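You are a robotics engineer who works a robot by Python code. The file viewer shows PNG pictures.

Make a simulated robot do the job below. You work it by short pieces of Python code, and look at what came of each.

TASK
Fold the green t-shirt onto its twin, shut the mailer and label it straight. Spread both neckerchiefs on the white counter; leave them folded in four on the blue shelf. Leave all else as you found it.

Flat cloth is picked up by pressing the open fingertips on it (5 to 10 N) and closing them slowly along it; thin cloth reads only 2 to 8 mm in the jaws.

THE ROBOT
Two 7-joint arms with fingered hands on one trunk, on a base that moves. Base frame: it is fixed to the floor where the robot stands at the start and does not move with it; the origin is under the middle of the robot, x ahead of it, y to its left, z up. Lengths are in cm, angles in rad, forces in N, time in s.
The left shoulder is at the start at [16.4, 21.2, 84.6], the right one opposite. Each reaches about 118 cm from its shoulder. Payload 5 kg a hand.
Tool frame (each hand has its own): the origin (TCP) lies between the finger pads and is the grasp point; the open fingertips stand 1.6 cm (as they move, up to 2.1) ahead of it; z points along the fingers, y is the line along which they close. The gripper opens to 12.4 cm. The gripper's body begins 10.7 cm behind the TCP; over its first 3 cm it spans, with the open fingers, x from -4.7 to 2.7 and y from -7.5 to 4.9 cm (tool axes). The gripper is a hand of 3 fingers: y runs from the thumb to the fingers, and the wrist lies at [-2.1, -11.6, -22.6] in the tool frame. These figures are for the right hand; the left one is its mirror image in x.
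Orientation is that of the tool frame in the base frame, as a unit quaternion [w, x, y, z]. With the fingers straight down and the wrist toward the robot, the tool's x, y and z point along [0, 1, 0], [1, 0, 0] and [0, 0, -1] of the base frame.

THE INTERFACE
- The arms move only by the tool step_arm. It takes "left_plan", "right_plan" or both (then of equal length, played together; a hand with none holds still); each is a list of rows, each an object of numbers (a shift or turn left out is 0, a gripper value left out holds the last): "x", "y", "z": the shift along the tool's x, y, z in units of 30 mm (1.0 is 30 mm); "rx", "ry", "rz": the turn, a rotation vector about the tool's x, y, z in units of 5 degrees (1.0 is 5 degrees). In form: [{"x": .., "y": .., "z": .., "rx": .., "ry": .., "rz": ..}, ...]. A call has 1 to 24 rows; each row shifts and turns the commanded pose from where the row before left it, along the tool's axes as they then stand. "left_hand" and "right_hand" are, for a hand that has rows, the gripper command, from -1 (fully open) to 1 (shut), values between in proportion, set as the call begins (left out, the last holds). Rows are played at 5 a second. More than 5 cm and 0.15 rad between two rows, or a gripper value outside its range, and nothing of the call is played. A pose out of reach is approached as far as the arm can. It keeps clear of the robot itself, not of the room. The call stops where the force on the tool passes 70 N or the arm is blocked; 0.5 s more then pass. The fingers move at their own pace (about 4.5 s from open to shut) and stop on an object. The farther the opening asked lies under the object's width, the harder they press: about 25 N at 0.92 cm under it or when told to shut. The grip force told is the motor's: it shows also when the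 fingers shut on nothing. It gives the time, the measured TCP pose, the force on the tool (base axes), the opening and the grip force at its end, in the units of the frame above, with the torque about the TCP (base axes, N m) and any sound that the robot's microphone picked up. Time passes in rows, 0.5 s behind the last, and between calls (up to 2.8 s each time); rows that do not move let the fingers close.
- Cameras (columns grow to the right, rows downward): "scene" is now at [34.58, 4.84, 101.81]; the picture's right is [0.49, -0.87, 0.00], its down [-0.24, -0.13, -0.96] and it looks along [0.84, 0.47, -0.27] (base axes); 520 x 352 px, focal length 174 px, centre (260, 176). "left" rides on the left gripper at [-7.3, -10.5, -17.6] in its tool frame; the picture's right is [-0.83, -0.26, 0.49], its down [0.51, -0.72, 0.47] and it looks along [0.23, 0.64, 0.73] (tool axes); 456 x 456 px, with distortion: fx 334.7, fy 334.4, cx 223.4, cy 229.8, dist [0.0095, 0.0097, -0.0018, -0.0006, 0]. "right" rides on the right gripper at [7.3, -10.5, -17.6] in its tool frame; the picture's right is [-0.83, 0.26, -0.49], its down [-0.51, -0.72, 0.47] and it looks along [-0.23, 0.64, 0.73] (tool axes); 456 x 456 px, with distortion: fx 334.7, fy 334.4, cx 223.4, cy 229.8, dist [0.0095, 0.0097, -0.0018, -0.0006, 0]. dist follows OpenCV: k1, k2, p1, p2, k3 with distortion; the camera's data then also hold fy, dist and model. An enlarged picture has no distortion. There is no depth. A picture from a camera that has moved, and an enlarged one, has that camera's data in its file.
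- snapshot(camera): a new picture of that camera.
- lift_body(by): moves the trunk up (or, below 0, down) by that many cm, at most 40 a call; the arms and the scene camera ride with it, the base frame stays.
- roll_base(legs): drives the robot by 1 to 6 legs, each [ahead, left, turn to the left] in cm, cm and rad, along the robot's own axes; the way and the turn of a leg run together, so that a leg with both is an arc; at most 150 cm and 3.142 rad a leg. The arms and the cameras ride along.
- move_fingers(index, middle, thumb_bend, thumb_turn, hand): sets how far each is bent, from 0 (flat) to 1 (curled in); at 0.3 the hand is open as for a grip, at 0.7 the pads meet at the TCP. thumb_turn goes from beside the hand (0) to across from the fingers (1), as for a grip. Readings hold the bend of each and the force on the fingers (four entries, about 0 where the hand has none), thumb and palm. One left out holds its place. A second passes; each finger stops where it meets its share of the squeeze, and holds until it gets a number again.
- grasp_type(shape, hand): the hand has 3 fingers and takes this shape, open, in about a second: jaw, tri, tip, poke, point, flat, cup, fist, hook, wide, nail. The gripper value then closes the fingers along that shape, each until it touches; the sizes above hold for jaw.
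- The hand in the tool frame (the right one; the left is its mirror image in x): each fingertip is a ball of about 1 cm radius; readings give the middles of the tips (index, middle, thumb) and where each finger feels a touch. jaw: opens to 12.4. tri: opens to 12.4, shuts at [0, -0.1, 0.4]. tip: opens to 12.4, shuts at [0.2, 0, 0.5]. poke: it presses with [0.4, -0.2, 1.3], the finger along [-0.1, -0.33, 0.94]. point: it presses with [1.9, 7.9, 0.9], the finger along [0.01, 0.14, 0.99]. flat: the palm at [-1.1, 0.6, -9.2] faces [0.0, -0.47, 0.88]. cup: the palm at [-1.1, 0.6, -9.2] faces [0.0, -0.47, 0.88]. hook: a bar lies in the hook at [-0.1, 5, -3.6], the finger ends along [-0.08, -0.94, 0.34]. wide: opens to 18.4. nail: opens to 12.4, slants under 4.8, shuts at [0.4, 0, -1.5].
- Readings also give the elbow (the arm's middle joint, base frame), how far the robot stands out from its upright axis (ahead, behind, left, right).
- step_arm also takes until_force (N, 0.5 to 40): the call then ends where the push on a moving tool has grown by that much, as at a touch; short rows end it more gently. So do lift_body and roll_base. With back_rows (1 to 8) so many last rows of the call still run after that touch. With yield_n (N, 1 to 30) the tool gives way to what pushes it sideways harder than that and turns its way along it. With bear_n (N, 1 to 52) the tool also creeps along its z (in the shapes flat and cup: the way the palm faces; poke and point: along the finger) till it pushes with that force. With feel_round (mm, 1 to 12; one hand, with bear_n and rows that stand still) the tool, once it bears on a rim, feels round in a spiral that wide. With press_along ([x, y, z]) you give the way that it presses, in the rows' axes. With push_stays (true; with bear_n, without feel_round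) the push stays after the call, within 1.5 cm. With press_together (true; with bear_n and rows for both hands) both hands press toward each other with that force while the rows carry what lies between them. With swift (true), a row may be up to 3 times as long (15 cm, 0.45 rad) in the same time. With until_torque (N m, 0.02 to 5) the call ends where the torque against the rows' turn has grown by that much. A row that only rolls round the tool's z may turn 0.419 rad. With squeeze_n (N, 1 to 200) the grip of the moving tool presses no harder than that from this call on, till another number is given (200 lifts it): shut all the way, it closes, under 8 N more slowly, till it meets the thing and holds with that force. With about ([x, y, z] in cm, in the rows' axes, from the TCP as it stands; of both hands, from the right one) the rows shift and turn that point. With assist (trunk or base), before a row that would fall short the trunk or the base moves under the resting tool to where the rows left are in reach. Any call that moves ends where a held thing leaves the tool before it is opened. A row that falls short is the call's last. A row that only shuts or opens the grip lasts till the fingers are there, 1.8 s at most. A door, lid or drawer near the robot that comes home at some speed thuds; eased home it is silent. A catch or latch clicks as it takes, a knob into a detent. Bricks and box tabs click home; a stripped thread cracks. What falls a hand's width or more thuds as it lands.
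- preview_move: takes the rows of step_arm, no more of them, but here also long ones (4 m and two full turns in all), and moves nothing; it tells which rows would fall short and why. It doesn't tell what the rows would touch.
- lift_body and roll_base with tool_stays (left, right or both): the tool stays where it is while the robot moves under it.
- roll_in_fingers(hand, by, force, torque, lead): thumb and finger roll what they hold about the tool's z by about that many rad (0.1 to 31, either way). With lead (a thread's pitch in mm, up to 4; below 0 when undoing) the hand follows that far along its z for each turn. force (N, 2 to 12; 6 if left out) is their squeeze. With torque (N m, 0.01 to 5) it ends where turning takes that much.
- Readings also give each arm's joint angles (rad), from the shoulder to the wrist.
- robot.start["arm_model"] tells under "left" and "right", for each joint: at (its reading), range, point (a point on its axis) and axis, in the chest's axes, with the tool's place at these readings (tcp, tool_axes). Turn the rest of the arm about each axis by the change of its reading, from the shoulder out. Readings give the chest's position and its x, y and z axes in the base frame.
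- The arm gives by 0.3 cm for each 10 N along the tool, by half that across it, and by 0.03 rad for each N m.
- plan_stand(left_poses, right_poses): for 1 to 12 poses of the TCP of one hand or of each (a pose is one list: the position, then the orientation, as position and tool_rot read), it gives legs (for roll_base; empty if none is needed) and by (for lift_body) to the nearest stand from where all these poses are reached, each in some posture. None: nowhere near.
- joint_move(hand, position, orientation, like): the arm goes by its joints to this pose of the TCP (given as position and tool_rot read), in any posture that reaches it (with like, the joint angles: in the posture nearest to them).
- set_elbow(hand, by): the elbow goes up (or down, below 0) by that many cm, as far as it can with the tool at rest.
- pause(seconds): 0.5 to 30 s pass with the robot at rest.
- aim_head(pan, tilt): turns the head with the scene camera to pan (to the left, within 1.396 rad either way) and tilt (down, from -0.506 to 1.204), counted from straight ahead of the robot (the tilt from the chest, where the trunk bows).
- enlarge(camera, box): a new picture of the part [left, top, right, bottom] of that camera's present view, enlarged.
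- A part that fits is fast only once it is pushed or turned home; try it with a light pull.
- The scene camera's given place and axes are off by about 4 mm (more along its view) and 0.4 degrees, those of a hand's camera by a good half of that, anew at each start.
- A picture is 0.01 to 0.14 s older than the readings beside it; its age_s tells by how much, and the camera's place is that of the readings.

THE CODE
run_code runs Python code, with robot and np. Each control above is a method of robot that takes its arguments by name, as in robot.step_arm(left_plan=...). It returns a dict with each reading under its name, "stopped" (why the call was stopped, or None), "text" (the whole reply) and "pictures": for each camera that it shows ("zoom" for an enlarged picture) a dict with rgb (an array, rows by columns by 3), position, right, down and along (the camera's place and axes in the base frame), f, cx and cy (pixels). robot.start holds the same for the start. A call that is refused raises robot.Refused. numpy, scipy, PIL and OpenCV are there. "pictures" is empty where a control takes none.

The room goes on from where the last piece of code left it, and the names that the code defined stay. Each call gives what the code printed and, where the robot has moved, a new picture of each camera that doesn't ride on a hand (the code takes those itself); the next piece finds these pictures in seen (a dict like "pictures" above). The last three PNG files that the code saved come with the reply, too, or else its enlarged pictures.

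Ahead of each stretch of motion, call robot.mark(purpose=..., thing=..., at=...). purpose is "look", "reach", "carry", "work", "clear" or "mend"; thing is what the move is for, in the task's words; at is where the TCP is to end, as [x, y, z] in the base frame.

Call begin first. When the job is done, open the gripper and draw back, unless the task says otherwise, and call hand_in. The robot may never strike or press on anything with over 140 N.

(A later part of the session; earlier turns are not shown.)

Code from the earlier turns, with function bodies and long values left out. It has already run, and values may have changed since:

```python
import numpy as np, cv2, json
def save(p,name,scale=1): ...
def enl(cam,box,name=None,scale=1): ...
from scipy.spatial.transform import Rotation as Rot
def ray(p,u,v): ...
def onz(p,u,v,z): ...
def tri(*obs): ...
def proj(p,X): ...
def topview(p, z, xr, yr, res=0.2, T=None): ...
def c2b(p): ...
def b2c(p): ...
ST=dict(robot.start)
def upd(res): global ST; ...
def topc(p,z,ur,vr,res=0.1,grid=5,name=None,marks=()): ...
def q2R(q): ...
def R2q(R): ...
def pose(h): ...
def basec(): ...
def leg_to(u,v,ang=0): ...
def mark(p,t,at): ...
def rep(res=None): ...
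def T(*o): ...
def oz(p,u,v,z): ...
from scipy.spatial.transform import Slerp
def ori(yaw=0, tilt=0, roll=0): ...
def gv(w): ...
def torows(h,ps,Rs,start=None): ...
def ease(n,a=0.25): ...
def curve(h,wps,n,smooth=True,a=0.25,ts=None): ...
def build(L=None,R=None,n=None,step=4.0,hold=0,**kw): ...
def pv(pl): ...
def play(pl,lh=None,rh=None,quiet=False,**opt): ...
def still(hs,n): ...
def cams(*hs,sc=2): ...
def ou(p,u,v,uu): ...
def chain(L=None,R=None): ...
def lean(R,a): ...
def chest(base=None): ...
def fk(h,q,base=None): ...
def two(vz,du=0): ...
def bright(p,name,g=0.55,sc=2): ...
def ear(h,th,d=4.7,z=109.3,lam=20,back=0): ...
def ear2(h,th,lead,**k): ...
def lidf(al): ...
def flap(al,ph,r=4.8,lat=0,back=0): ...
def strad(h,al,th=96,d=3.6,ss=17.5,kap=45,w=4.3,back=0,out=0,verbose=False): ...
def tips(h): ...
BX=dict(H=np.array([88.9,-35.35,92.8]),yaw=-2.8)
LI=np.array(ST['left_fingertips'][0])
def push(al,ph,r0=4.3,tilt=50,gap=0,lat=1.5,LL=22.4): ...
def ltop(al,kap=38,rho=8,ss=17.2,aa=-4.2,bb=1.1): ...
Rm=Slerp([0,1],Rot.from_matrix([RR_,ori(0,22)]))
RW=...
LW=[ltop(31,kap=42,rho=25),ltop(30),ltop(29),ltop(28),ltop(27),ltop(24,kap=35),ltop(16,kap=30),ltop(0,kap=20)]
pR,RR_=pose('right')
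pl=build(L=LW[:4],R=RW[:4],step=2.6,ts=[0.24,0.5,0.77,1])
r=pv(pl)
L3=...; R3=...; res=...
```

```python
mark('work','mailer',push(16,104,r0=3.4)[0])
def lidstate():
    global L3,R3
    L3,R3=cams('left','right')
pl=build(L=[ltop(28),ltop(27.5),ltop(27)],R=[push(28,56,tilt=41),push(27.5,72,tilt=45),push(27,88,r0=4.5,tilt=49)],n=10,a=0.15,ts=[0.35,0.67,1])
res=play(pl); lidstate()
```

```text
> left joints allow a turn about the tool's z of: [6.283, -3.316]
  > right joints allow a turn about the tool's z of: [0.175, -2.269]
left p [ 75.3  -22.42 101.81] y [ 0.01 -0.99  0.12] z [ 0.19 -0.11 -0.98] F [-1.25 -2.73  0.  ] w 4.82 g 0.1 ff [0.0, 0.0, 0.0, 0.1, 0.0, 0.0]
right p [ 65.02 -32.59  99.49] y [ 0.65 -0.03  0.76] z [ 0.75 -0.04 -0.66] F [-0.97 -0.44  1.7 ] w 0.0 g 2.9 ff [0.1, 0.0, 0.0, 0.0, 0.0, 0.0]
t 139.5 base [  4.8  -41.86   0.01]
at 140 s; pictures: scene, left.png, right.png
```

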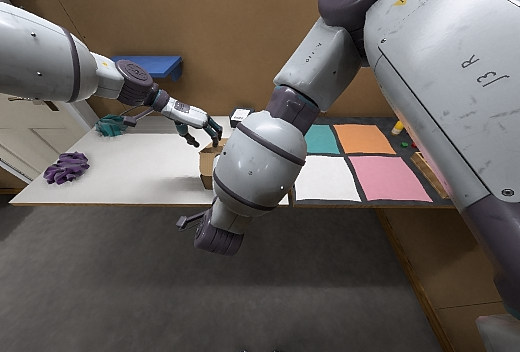

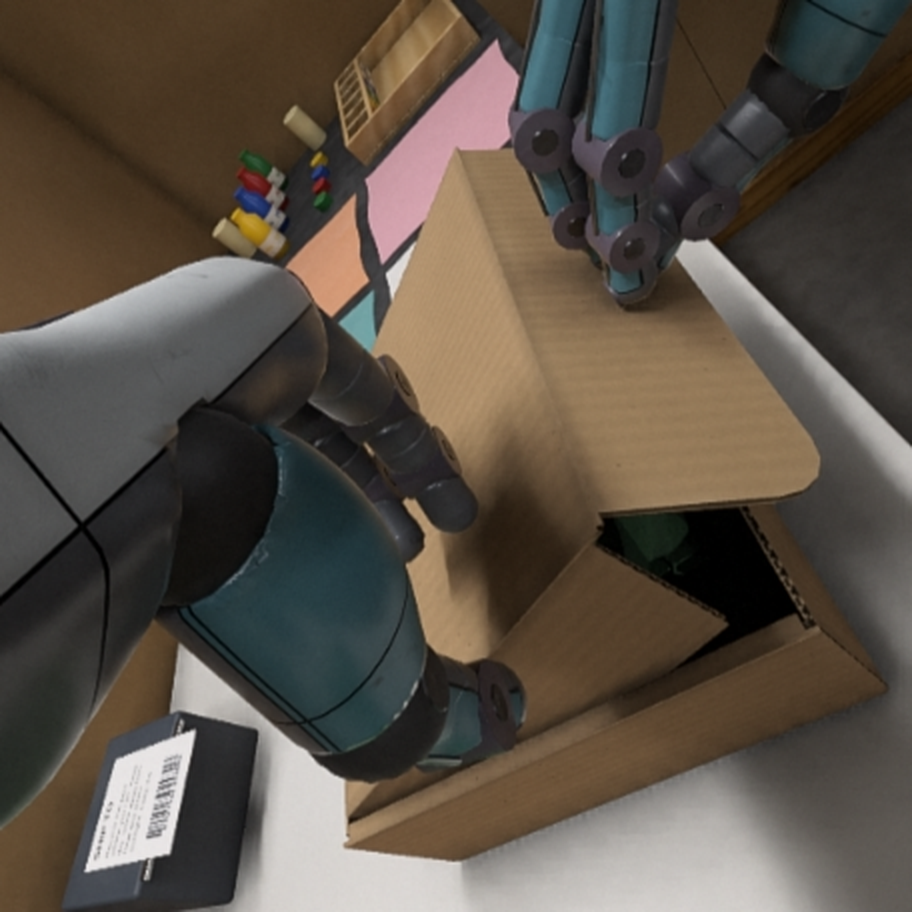

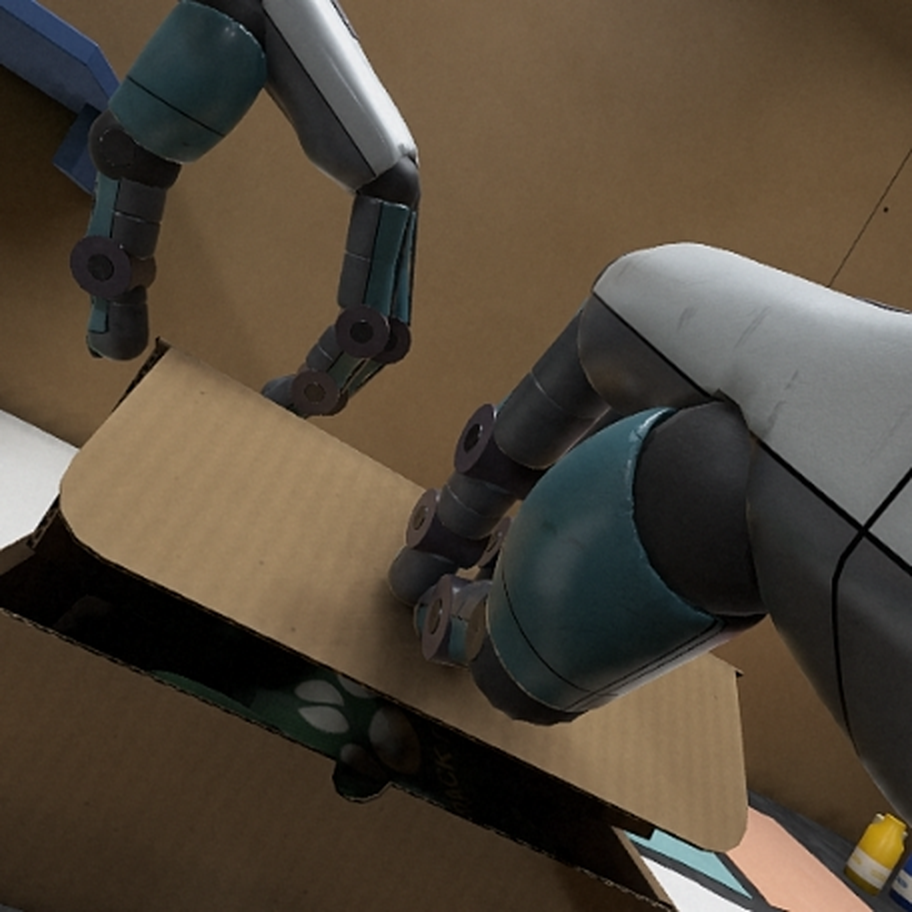

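```python
def tuckstate(cL,tL,FLt,FLb,BLb,notch=None):
    c=T((L3,cL[0]/2,cL[1]/2),(R3,cL[2]/2,cL[3]/2)); t=T((L3,tL[0]/2,tL[1]/2),(R3,tL[2]/2,tL[3]/2))
    fb=oz(L3,FLb[0]/2,FLb[1]/2,84.2); bb=oz(L3,BLb[0]/2,BLb[1]/2,84.2); ft=oz(L3,FLt[0]/2,FLt[1]/2,92.6)
    print('crease',c,'tip',t,'\nFLtop',ft,'FLb',fb,'BLb',bb,'yaw',np.degrees(np.arctan2(bb[1]-fb[1],bb[0]-fb[0])))
    d=t[0]-c[0]; be=np.degrees(np.arctan2(-d[2],-d[0])); al=np.degrees(np.arcsin((c[0][2]-92.8)/22.4)); print('alpha',al,'below horiz',be,'phi',al+be)
tuckstate((599,520,162,342),(820,458,100,556),(818,628),(886,688),(460,861))
print('rim R3',oz(R3,10/2,610/2,92.6),oz(R3,335/2,765/2,92.6),oz(R3,640/2,908/2,92.6))
print('crease R',T((L3,457/2,150/2),(R3,741/2,673/2)))
print(tips('left')[0],tips('right'))
```

```text
crease (array([ 69.49, -21.11, 101.9 ]), [0.4, 0.4]) tip (array([ 64.09, -23.07,  96.32]), [0.07, 0.07]) 
FLtop [ 67.37 -20.1   92.6 ] FLb [ 67.37 -20.21  84.2 ] BLb [ 90.66 -21.31  84.2 ] yaw -2.7073848524290054
alpha 23.978939930659823 below horiz 45.998338043315265 phi 69.97727797397509
rim R3 [ 67.02 -21.47  92.6 ] [ 66.1  -32.55  92.6 ] [ 65.36 -45.7   92.6 ]
crease R (array([ 68.21, -46.99, 102.09]), [0.13, 0.13])
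[ 74.61 -25.73 101.53] [[ 65.77 -31.65  99.49]
 [ 65.47 -34.21  99.5 ]
 [ 64.73 -32.81  99.26]]
at 140 s; pictures: none, as the robot has not moved
```

```python
print(ST['right_fingertips'])
BX=dict(H=np.array([89.75,-35.35,92.8]),yaw=-2.7)
s,b,l,f=lidf(24)
Rb=ori(-90-2.7+6.6)
ti=Rb@np.array(ST['left_fingertips'][0]); tt=Rb@np.array(ST['left_fingertips'][2]); print(ti@f,tt@f,ti@l,tt@l)
Pb=BX['H']+f*(0.25+1.25-min(ti@f,tt@f))+l*2.6+[0,0,-2.3]; print(Pb)
mark('reach','mailer',Pb)
pl=build(L=[([79,-24,104],ori(-88,3)),([90,-30.5,100],Rb),(Pb+f*0.9+[0,0,3.5],Rb),(Pb+f*0.5,Rb),(Pb,Rb)],step=2.6)
r=pv(pl)
if 'every row is in reach' in r['text']:
    res=play(pl); lidstate(); print(tips('left'))
```

```text
[[0.98, 0.46, 0.53], [-1.59, 0.36, 0.39], [-0.23, -0.36, -0.06]]
-0.44101992869050927 -0.4263343521684011 -3.3227099516054395 3.4236879268065823
[ 91.81 -32.84  90.5 ]
preview 17 rows: left hand would fall short: row 12, 13 (row 12: joint 1, 2 at its end (1 is at the shoulder); short by 2.5 cm and 0.0 rad; another posture of the arm reaches the last pose; with assist the robot looks for a place from which the rows are in reach)
left fingertips at the last pose, as now bent (base frame): [[98.0, 5.2, 90.0], [100.1, 6.3, 90.0], [95.5, 11.5, 90.2]]
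at 140 s; pictures: scene
```

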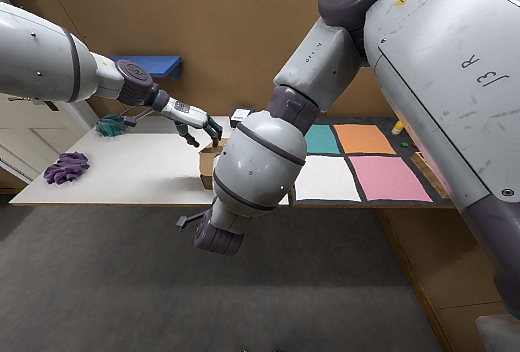

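```python
Rb=ori(-90-2.7+7,20)
ti=Rb@np.array(ST['left_fingertips'][0]); tt=Rb@np.array(ST['left_fingertips'][2])
Pb=BX['H']+f*(0.25+1.25-min(ti@f,tt@f))+l*2.8+[0,0,-3.0]; print(Pb,ti@f,tt@f)
pl=build(L=[([79,-23.5,104],ori(-88,10)),([90.5,-30,100],Rb),(Pb+f*0.9+[0,0,4],Rb),(Pb+f*0.5,Rb),(Pb,Rb)],step=2.6)
r=pv(pl)
if 'every row is in reach' in r['text']:
    res=play(pl); lidstate(); print(tips('left'),ST['left_joint angles'])
```

```text
[ 91.8  -32.64  89.8 ] -0.4200242250227156 -0.41403216757919814
preview 18 rows: left hand would fall short: row 14, 15 (row 14: joint 1, 2 at its end (1 is at the shoulder); short by 0.9 cm and 0.0 rad; another posture of the arm reaches the last pose; with assist the robot looks for a place from which the rows are in reach)
left fingertips at the last pose, as now bent (base frame): [[97.9, 5.4, 90.5], [100.0, 6.5, 90.5], [95.6, 11.4, 88.3]]
at 140 s; pictures: scene
```

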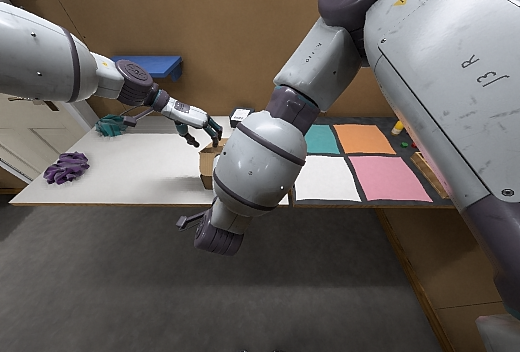

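```python
Rb=ori(-90-2.7+8,33)
ti=Rb@np.array(ST['left_fingertips'][0]); tt=Rb@np.array(ST['left_fingertips'][2])
Pb=BX['H']+f*(0.25+1.25-min(ti@f,tt@f))+l*6.0+[0,0,-3.4]; print(Pb,ti@f,tt@f,(Pb+ti-BX['H'])@l)
pl=build(L=[([79,-22.5,104],ori(-88,12)),([90.5,-27,101],Rb),(Pb+f*0.9+[0,0,5],Rb),(Pb+f*0.6,Rb),(Pb,Rb)],step=2.6)
r=pv(pl)
if 'every row is in reach' in r['text']:
    res=play(pl); lidstate(); print(tips('left'),ST['left_joint angles'])
```

```text
[ 91.94 -29.45  89.4 ] -0.393263035815541 -0.412685598682362 2.906268739826076
preview 19 rows: left hand would fall short: row 16, 17 (row 16: joint 1, 2 at its end (1 is at the shoulder); short by 1.1 cm and 0.0 rad; another posture of the arm reaches the last pose; with assist the robot looks for a place from which the rows are in reach)
left fingertips at the last pose, as now bent (base frame): [[96.6, 8.6, 90.8], [98.7, 9.8, 90.8], [94.5, 14.0, 87.2]]
at 140 s; pictures: scene
```

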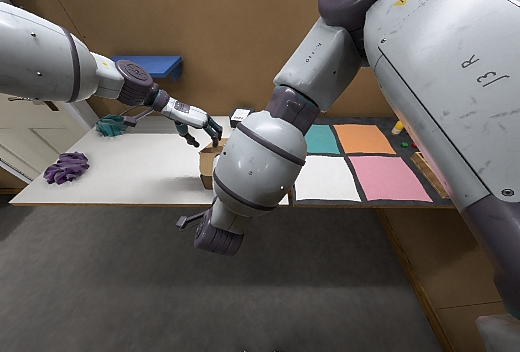

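```python
Rb=lean(ori(-90-2.7+7,12),14)
ti=Rb@np.array(ST['left_fingertips'][0]); tt=Rb@np.array(ST['left_fingertips'][2])
Pb=BX['H']+f*(0.25+1.75-min(ti@f,tt@f))+l*4.0+[0,0,-2.3]; print(Pb,ti@f,tt@f,(Pb+ti-BX['H']),(Pb+tt-BX['H']))
pl=build(L=[([79,-23,104],lean(ori(-88,8),12)),([91,-29,100.5],Rb),(Pb+f*0.7+[0,0,4.5],Rb),(Pb+f*0.6,Rb),(Pb,Rb)],step=2.6)
r=pv(pl)
if 'every row is in reach' in r['text']:
    res=play(pl); lidstate(); print(tips('left'),ST['left_joint angles'])
```

```text
[ 92.37 -31.47  90.5 ] -0.43671728735272997 -0.19138128900753495 [ 2.03  0.54 -2.28] [ 2.59  7.19 -3.31]
preview 17 rows: every row is in reach
left fingertips at the last pose, as now bent (base frame): [[98.0, 6.6, 90.6], [100.0, 7.8, 91.2], [95.8, 13.0, 89.5]]
  > left joints allow a turn about the tool's z of: [0.175, -2.094]
left p [ 92.52 -31.41  90.74] y [ 0.02 -0.98  0.22] z [ 0.25 -0.21 -0.95] F [ 3.26 -1.05  4.4 ] w 4.71 g 0.1 ff [0.3, 0.1, 0.0, 0.0, 5.4, 0.0]
right p [ 65.01 -32.62  99.46] y [ 0.66 -0.03  0.75] z [ 0.75 -0.04 -0.66] F [-2.31 -0.48  1.6 ] w 0.0 g 2.8 ff [1.7, 1.6, 0.0, 0.0, 0.1, 0.0]
t 143.5 base [  4.82 -41.87   0.01]
[[ 91.91 -34.74  90.77]
 [ 94.1  -34.65  91.41]
 [ 92.83 -27.98  89.67]] [-0.995, 2.559, 0.984, 1.25, -0.244, 0.651, 1.382]
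at 144 s; pictures: scene, left.png, right.png
```

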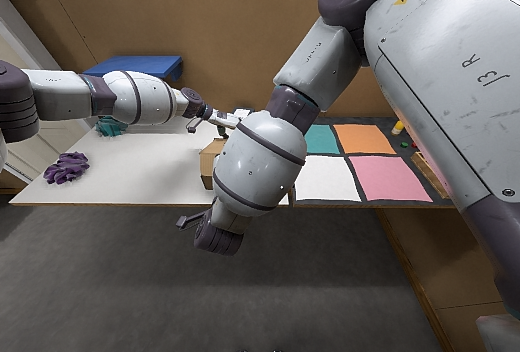

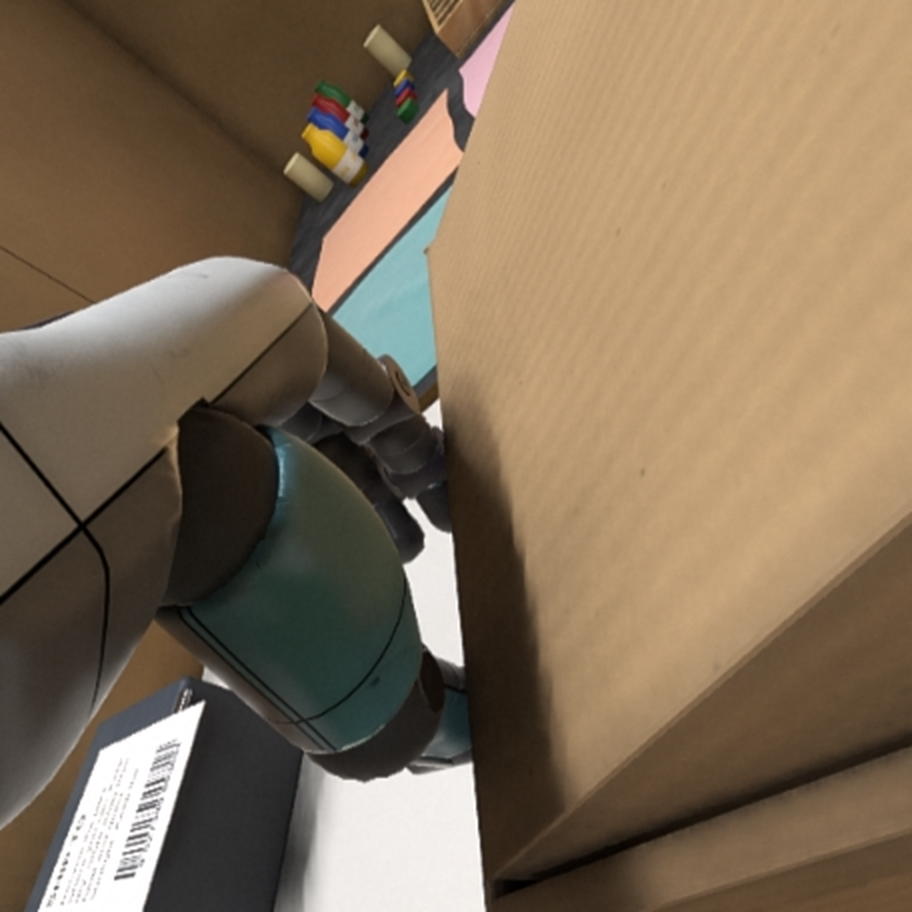

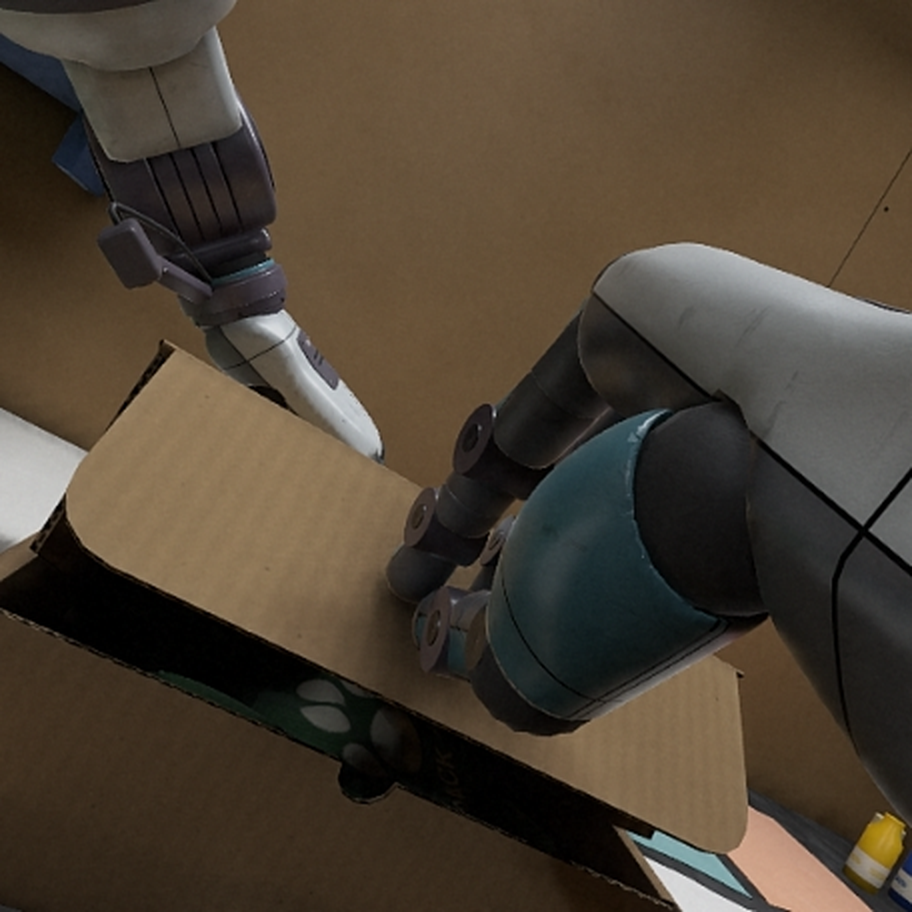

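```python
mark('work','mailer',[66.0,-32.7,95.5])
pl=build(R=[([65.9,-32.65,98.7],ori(-2.7,53)),([67.0,-32.7,98.4],ori(-2.7,57))],n=7,a=0.2)
res=play(pl); lidstate(); print(tips('right'))
z=enl('right',[0,150,260,410]); bright(z,'z2.png',0.7)
```

```text
> right joints allow a turn about the tool's z of: [0.0, -2.443]
left p [ 92.56 -31.42  90.7 ] y [ 0.02 -0.97  0.22] z [ 0.25 -0.21 -0.95] F [ 2.8  -2.05  2.5 ] w 4.75 g 0.1 ff [0.0, 0.1, 0.0, 0.0, 5.1, 0.1]
right p [ 66.88 -32.75  98.5 ] y [ 0.54 -0.03  0.84] z [ 0.84 -0.04 -0.54] F [-4.98 -1.02  1.8 ] w 0.08 g 2.9 ff [4.2, 1.5, 0.0, 0.0, 0.1, 0.0]
t 145.4 base [  4.8  -41.86   0.01]
[[ 67.46 -31.67  98.4 ]
 [ 67.54 -34.59  98.74]
 [ 66.39 -33.18  97.93]]
at 146 s; pictures: scene, left.png, right.png, z2.png
```

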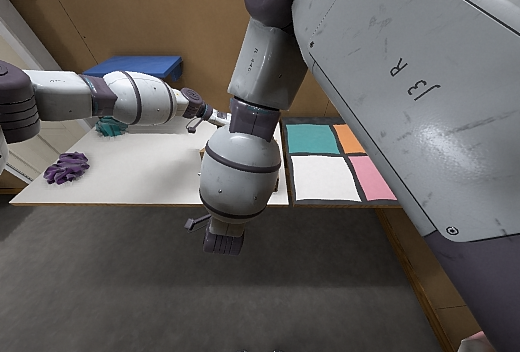

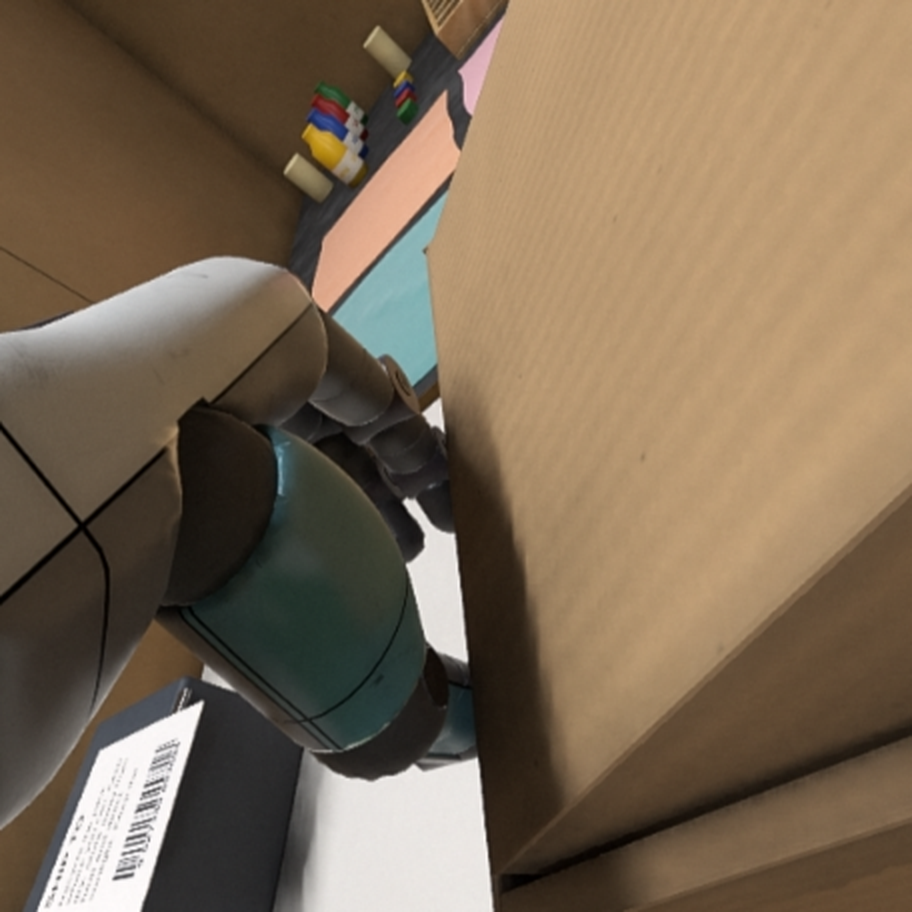

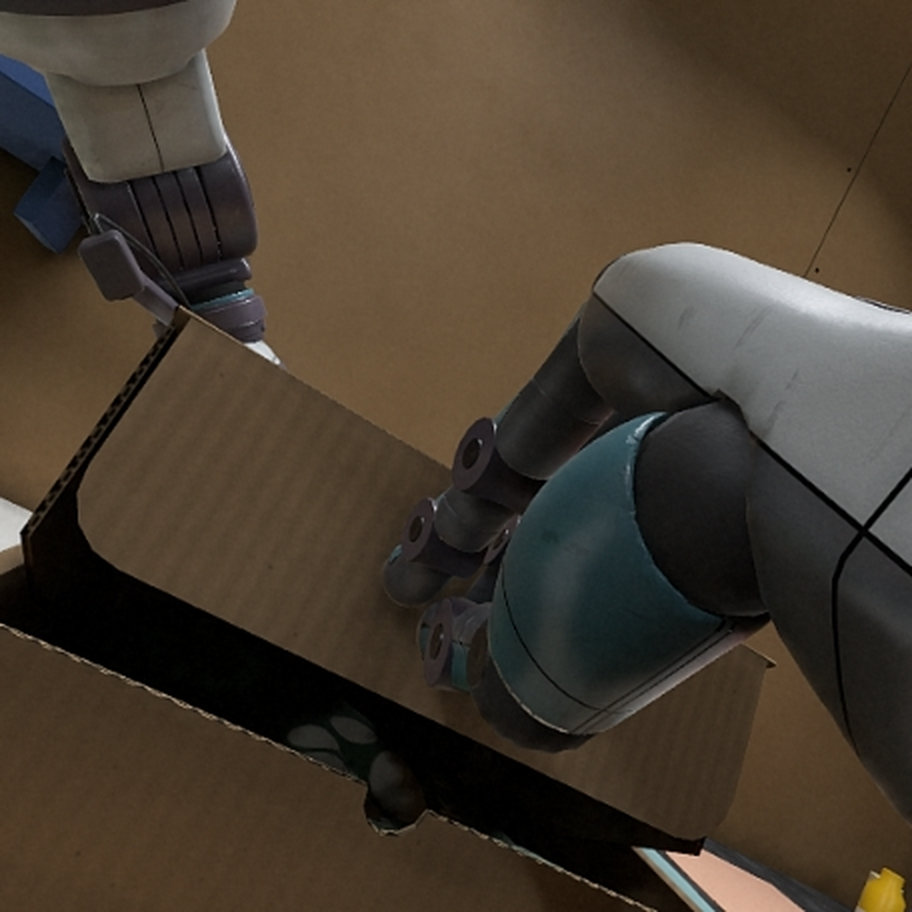

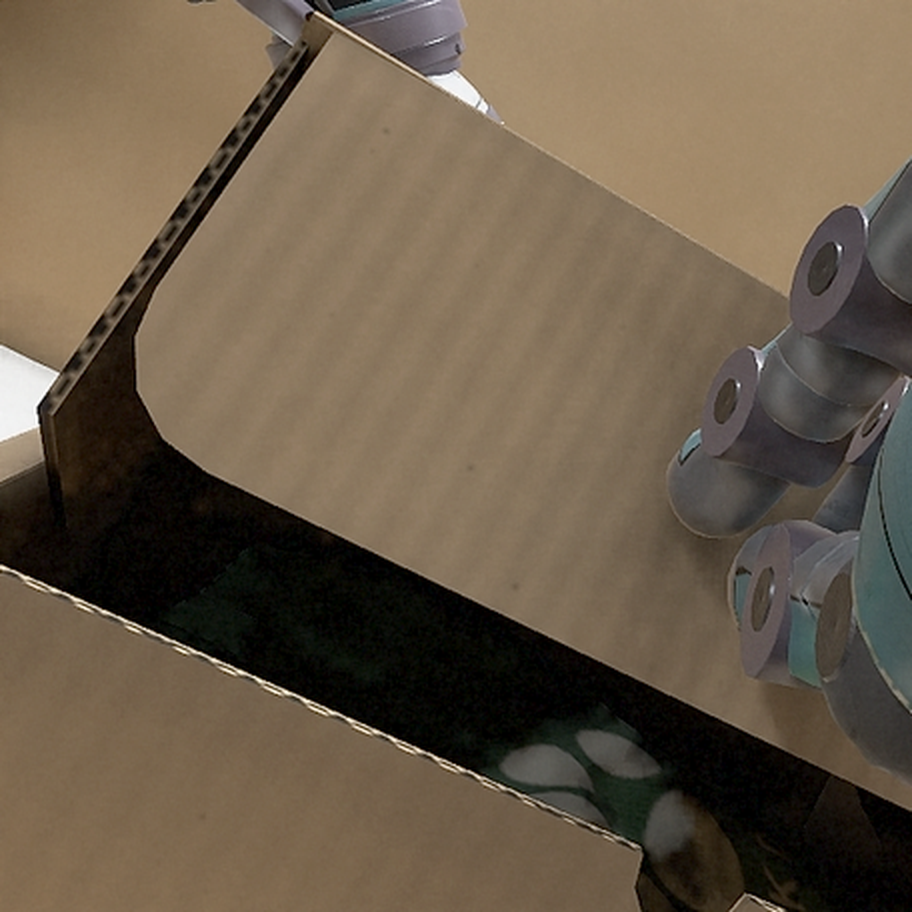

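```python
def olat(p,u,v,lat):
    o,d=ray(p,u/2,v/2);o=b2c(o);d=b2c(d); s,b,l,f=lidf(0); t=(lat-(o-BX['H'])@l)/(d@l); X=o+t*d
    return np.array([-(X-BX['H'])@f,X[2]-92.8])
print('crease L',olat(R3,181,307,13.4),'crease R',olat(R3,776,665,-13.0))
for la in(10.2,10.7,11.2): print(la,'tip L',olat(R3,117,566,la),'tip R',olat(R3,668,838,-la+0.4))
print('notch L,R',olat(R3,367,782,1.7),olat(R3,428,812,-1.3))
for px in((5,626),(200,712),(367,782),(428,812),(640,908)):
    X=oz(R3,px[0]/2,px[1]/2,92.8); print(-(X-BX['H'])@lidf(0)[3],(X-BX['H'])@lidf(0)[2])
```

```text
crease L [20.25  9.57] crease R [20.64  9.66]
10.2 tip L [27.49  3.03] tip R [22.85  2.13]
10.7 tip L [21.58  1.77] tip R [22.3   2.01]
11.2 tip L [15.68  0.51] tip R [21.75  1.9 ]
notch L,R [24.63  0.2 ] [22.75 -0.47]
24.614658506438634 11.876496678627468
24.482032759910307 6.716395075261699
24.018584437875564 1.4680375250854276
24.156127775456504 -0.6108472776588798
23.926480385956065 -8.974606739372469
at 146 s; pictures: none, as the robot has not moved
```

```python
pl=build(R=[([66.75,-32.7,96.3],ori(-2.7,57)),([66.2,-32.7,94.9],ori(-2.7,57))],n=7,a=0.2)
res=play(pl,until_force=8); lidstate(); print(tips('right'))
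z=enl('right',[0,150,260,410]); bright(z,'z2.png',0.7)
```

```text
> right hand out of reach, approached as far as the arm can: row 4 (row 4: joint 3, 6 at its end (1 is at the shoulder); short by 0.7 cm and 0.017 rad)
  > right joints allow a turn about the tool's z of: [0.0, -2.443]
left p [ 92.54 -31.41  90.7 ] y [ 0.02 -0.97  0.22] z [ 0.25 -0.21 -0.95] F [ 2.51 -1.48  2.8 ] w 4.67 g 0.0 ff [0.1, 0.0, 0.0, 0.0, 4.8, 0.0]
right p [ 66.97 -32.57  97.05] y [ 0.55 -0.02  0.83] z [ 0.83 -0.04 -0.55] F [-3.68  0.37  1.9 ] w 0.0 g 10.2 ff [0.0, 0.0, 0.0, 0.1, 0.0, 0.1]
t 147.0 base [  4.82 -41.87   0.01]
[[ 67.04 -31.13  96.65]
 [ 67.42 -34.26  97.1 ]
 [ 66.77 -32.8   97.22]]
at 147 s; pictures: scene, left.png, right.png, z2.png
```

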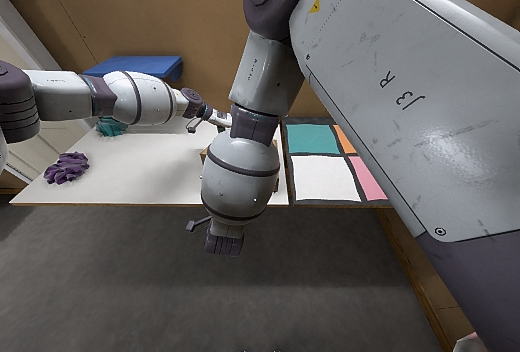

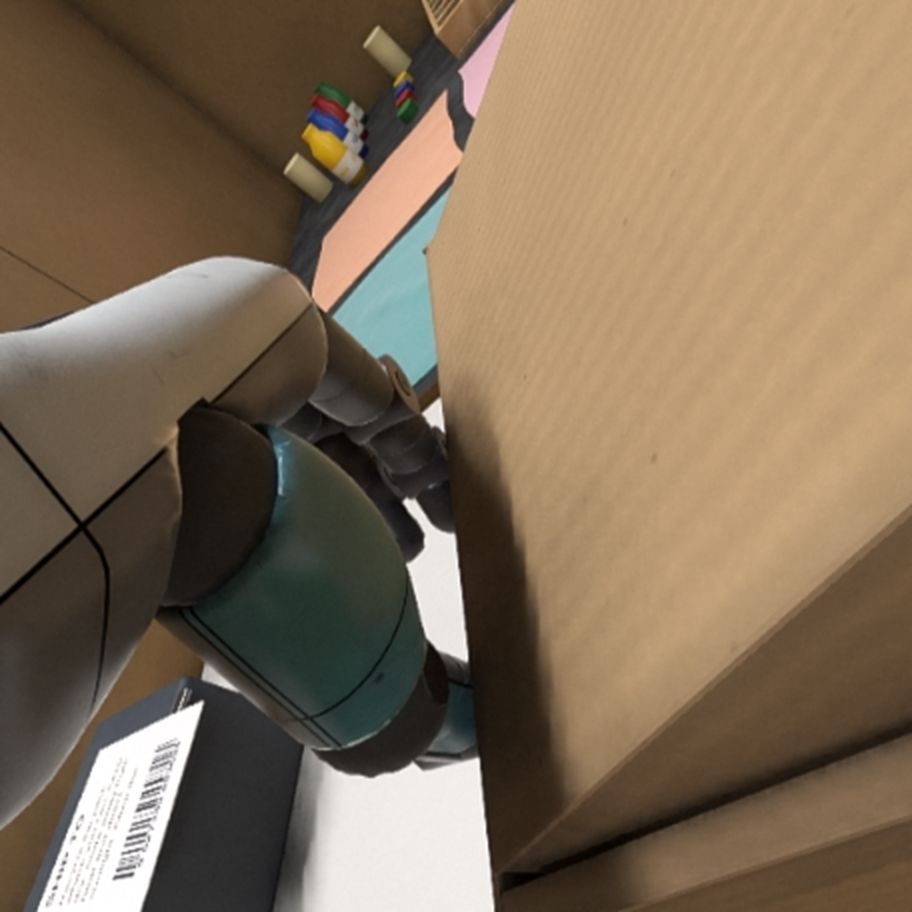

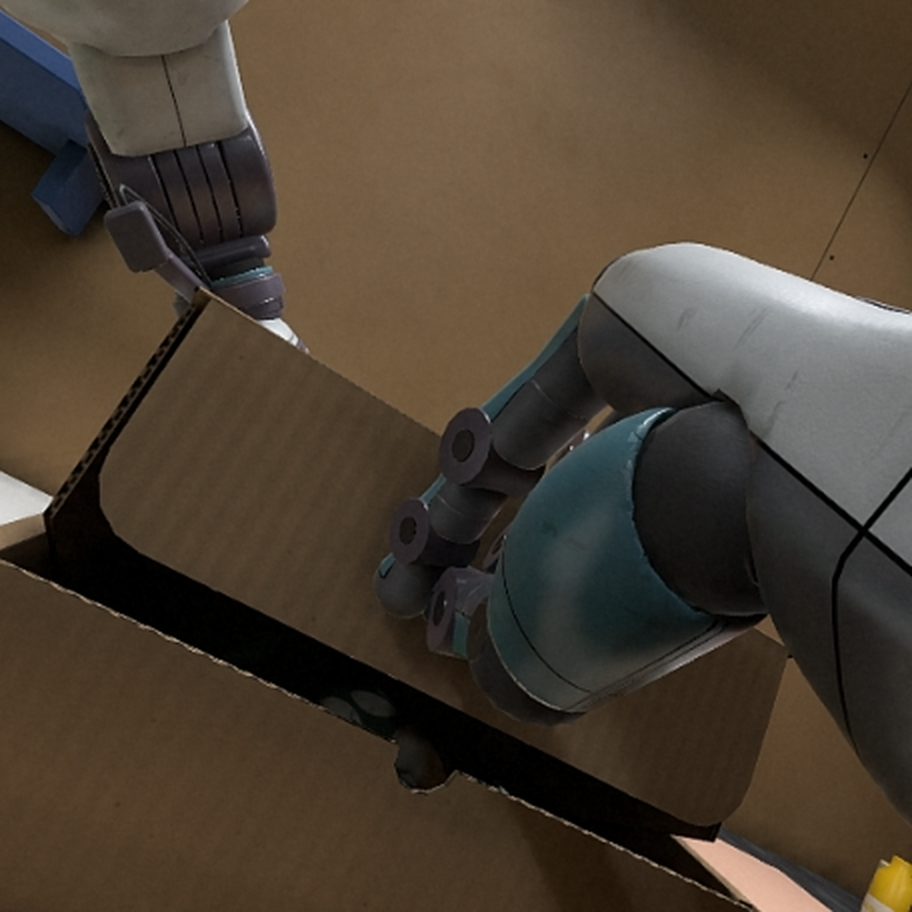

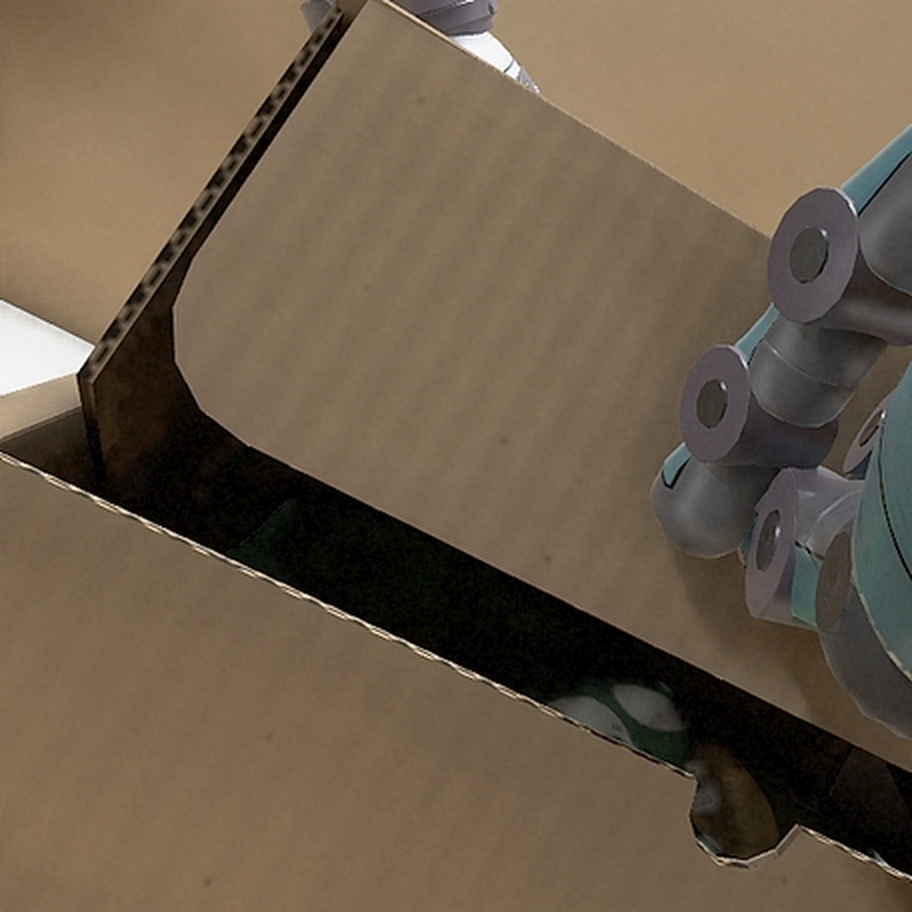

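```python
print(ST['right_joint angles'],ST['right_fingertips'],b2c(ST['right_elbow']))
print('crease L',olat(R3,198,289,13.4),'crease R',olat(R3,792,655,-13.0),'tip R',olat(R3,675,822,-10.3))
pl=build(R=[([67.0,-32.6,95.7],ori(-2.7,49)),([66.6,-32.6,94.6],ori(-2.7,45))],n=6,a=0.2)
r=pv(pl)
if 'every row is in reach' in r['text']:
    res=play(pl,until_force=8); lidstate(); print(tips('right'))
    z=enl('right',[0,120,260,380]); bright(z,'z2.png',0.7)
```

```text
[2.419, -0.29, -2.562, 2.176, 0.513, -2.009, 2.857] [[1.45, -0.33, 0.22], [-1.67, 0.33, 0.42], [-0.24, 0.04, -0.25]] [ 54.58 -47.25 139.88]
crease L [20.72  8.74] crease R [20.74  8.83] tip R [21.98  1.1 ]
preview 6 rows: every row is in reach
right fingertips at the last pose, as now bent (base frame): [[73.7, -0.5, 94.1], [75.3, -3.2, 94.4], [74.2, -2.1, 94.6]]
  > right joints allow a turn about the tool's z of: [0.349, -2.269]
left p [ 92.58 -31.47  90.79] y [ 0.02 -0.97  0.22] z [ 0.25 -0.21 -0.95] F [ 3.55 -1.85  3.  ] w 4.81 g 0.0 ff [0.8, 0.0, 0.0, 0.0, 4.4, 0.0]
right p [ 66.61 -32.62  94.71] y [ 0.7  -0.03  0.71] z [ 0.71 -0.04 -0.7 ] F [-4.26  0.3   0.8 ] w 0.0 g 2.7 ff [0.0, 4.4, 0.0, 0.0, 0.0, 0.0]
t 148.8 base [  4.82 -41.87   0.01]
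[[ 67.14 -31.51  94.54]
 [ 67.08 -34.36  94.69]
 [ 65.98 -32.86  94.19]]
at 149 s; pictures: scene, left.png, right.png, z2.png
```

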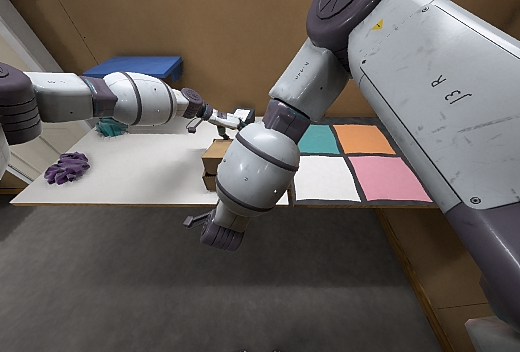

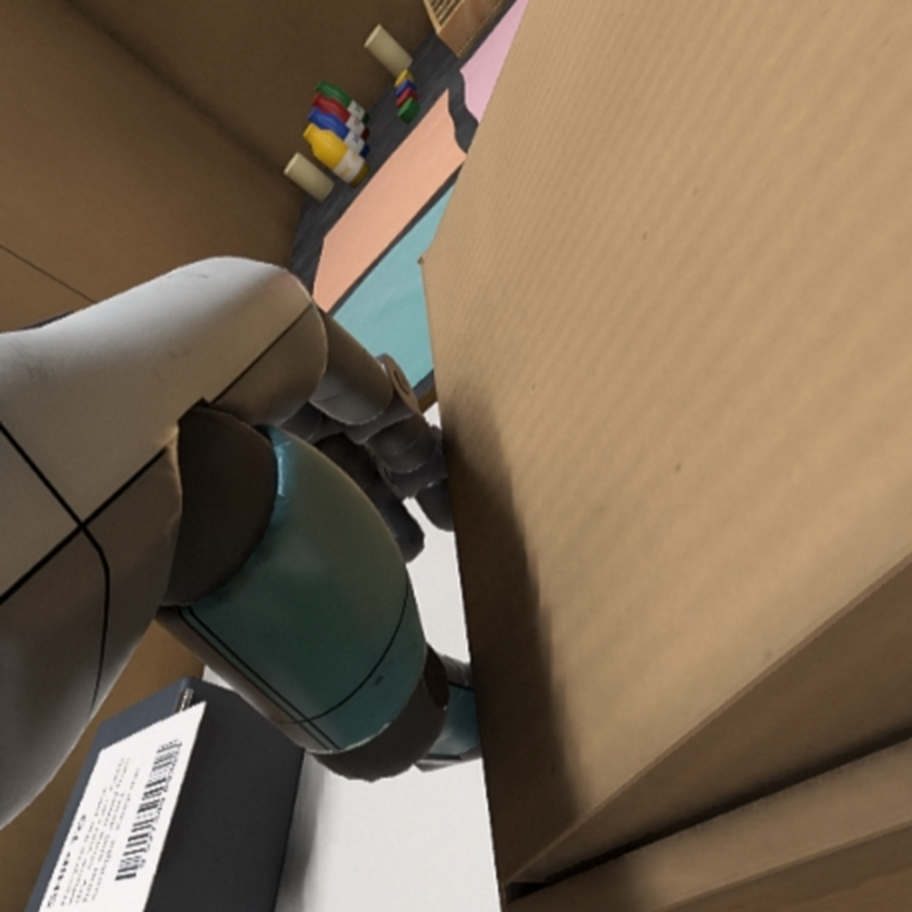

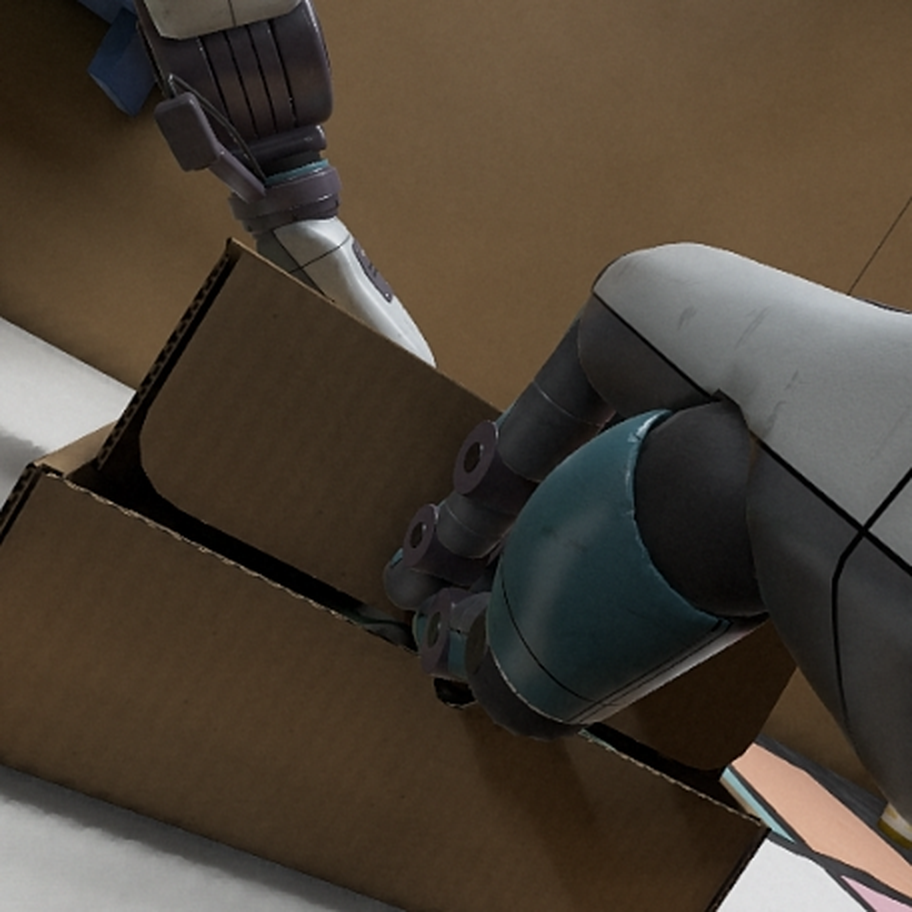

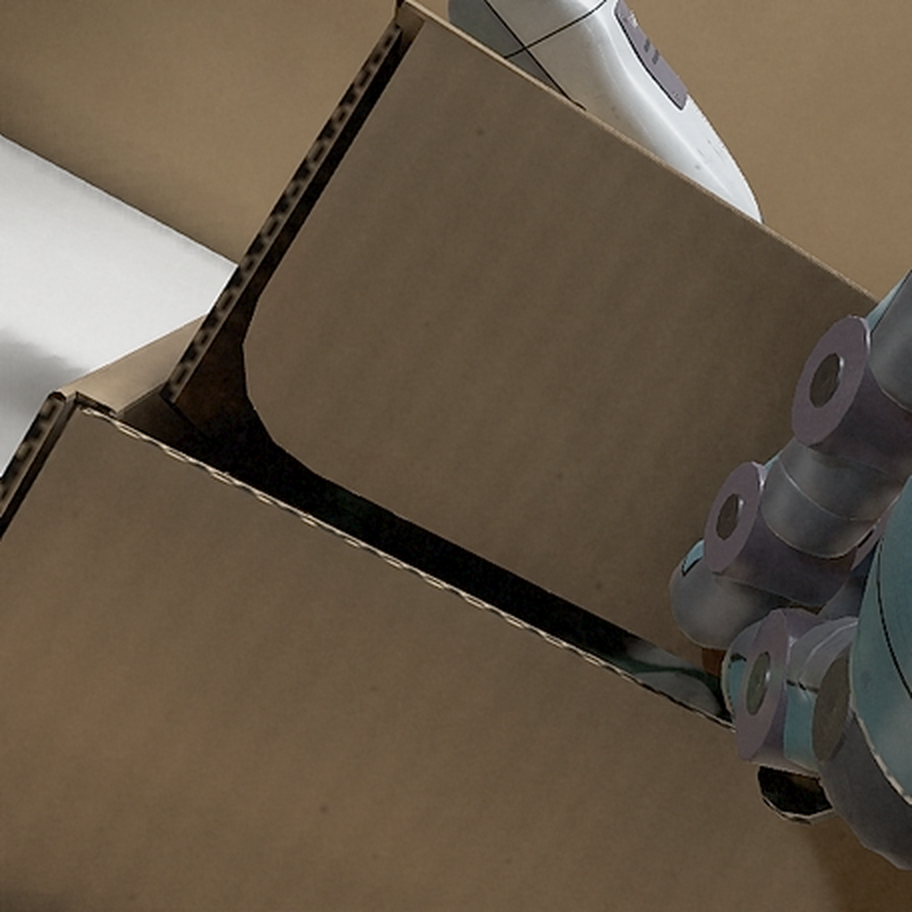

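```python
from scipy.optimize import least_squares
def rayc(p,u,v):
    o,d=ray(p,u/2,v/2); return b2c(o),b2c(d)
o,d1=rayc(R3,35,463);_,d2=rayc(R3,768,828)
def fres(x):
    a=o+x[0]*d1;b_=o+x[1]*d2; return [np.linalg.norm(a-b_)-28.4,(a[2]-b_[2])*3]
x=least_squares(fres,[20,30]).x; print('FL',o+x[0]*d1,'FR',o+x[1]*d2,'cam',o)
for zz in(92.2,92.5,92.8): print(zz,oz(R3,35/2,463/2,zz),oz(R3,768/2,828/2,zz),oz(R3,300/2,596/2,zz))
print('bottom',oz(R3,2/2,766/2,84.2),oz(R3,410/2,908/2,84.2))
for uu in(67.8,68.3,68.8): print(uu,'flap edge',ou(R3,350/2,597/2,uu),ou(R3,180/2,510/2,uu+0.3),'crease',ou(R3,480/2,398/2,uu+0.3))
```

```text
FL [ 66.22 -20.43  92.75] FR [ 66.62 -48.83  92.75] cam [ 47.11 -24.27  99.59]
92.2 [ 67.75 -20.12  92.2 ] [ 68.18 -50.79  92.2 ] [ 67.73 -28.6   92.2 ]
92.5 [ 66.92 -20.29  92.5 ] [ 67.33 -49.72  92.5 ] [ 66.89 -28.43  92.5 ]
92.8 [ 66.08 -20.46  92.8 ] [ 66.47 -48.64  92.8 ] [ 66.06 -28.25  92.8 ]
bottom [ 66.66 -23.67  84.2 ] [ 67.   -37.79  84.2 ]
67.8 flap edge [ 67.8  -30.04  92.89] [ 68.1  -24.11  92.79] crease [ 68.1  -30.23 100.63]
68.3 flap edge [ 68.3  -30.18  92.73] [ 68.6  -24.1   92.62] crease [ 68.6  -30.37 100.65]
68.8 flap edge [ 68.8  -30.32  92.57] [ 69.1  -24.1   92.46] crease [ 69.1  -30.52 100.68]
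at 149 s; pictures: none, as the robot has not moved
```

```python
pl=build(R=[([66.65,-32.55,93.2],ori(-2,45))],n=8,a=0)
r=pv(pl)
if 'every row is in reach' in r['text']:
    res=play(pl,until_force=9); lidstate(); print(tips('right'))
    z=enl('right',[0,120,260,380]); bright(z,'z2.png',0.7)
```

```text
preview 8 rows: every row is in reach
right fingertips at the last pose, as now bent (base frame): [[74.3, -0.5, 92.7], [75.4, -3.1, 92.9], [73.8, -2.2, 92.4]]
  > right joints allow a turn about the tool's z of: [0.349, -2.269]
left p [ 92.54 -31.5   90.76] y [ 0.02 -0.97  0.22] z [ 0.25 -0.21 -0.94] F [ 5.07 -1.66  2.7 ] w 4.79 g 0.1 ff [1.8, 0.0, 0.0, 0.0, 4.7, 0.1]
right p [ 66.53 -32.57  93.18] y [ 0.71 -0.03  0.7 ] z [ 0.7  -0.03 -0.71] F [-4.52 -1.45  5.9 ] w 0.0 g 3.6 ff [2.4, 7.9, 0.0, 0.1, 0.0, 0.0]
t 150.8 base [  4.8  -41.86   0.01]
[[ 67.11 -31.51  93.07]
 [ 67.09 -34.07  92.98]
 [ 65.97 -32.71  92.49]]
at 151 s; pictures: scene, left.png, right.png, z2.png
```

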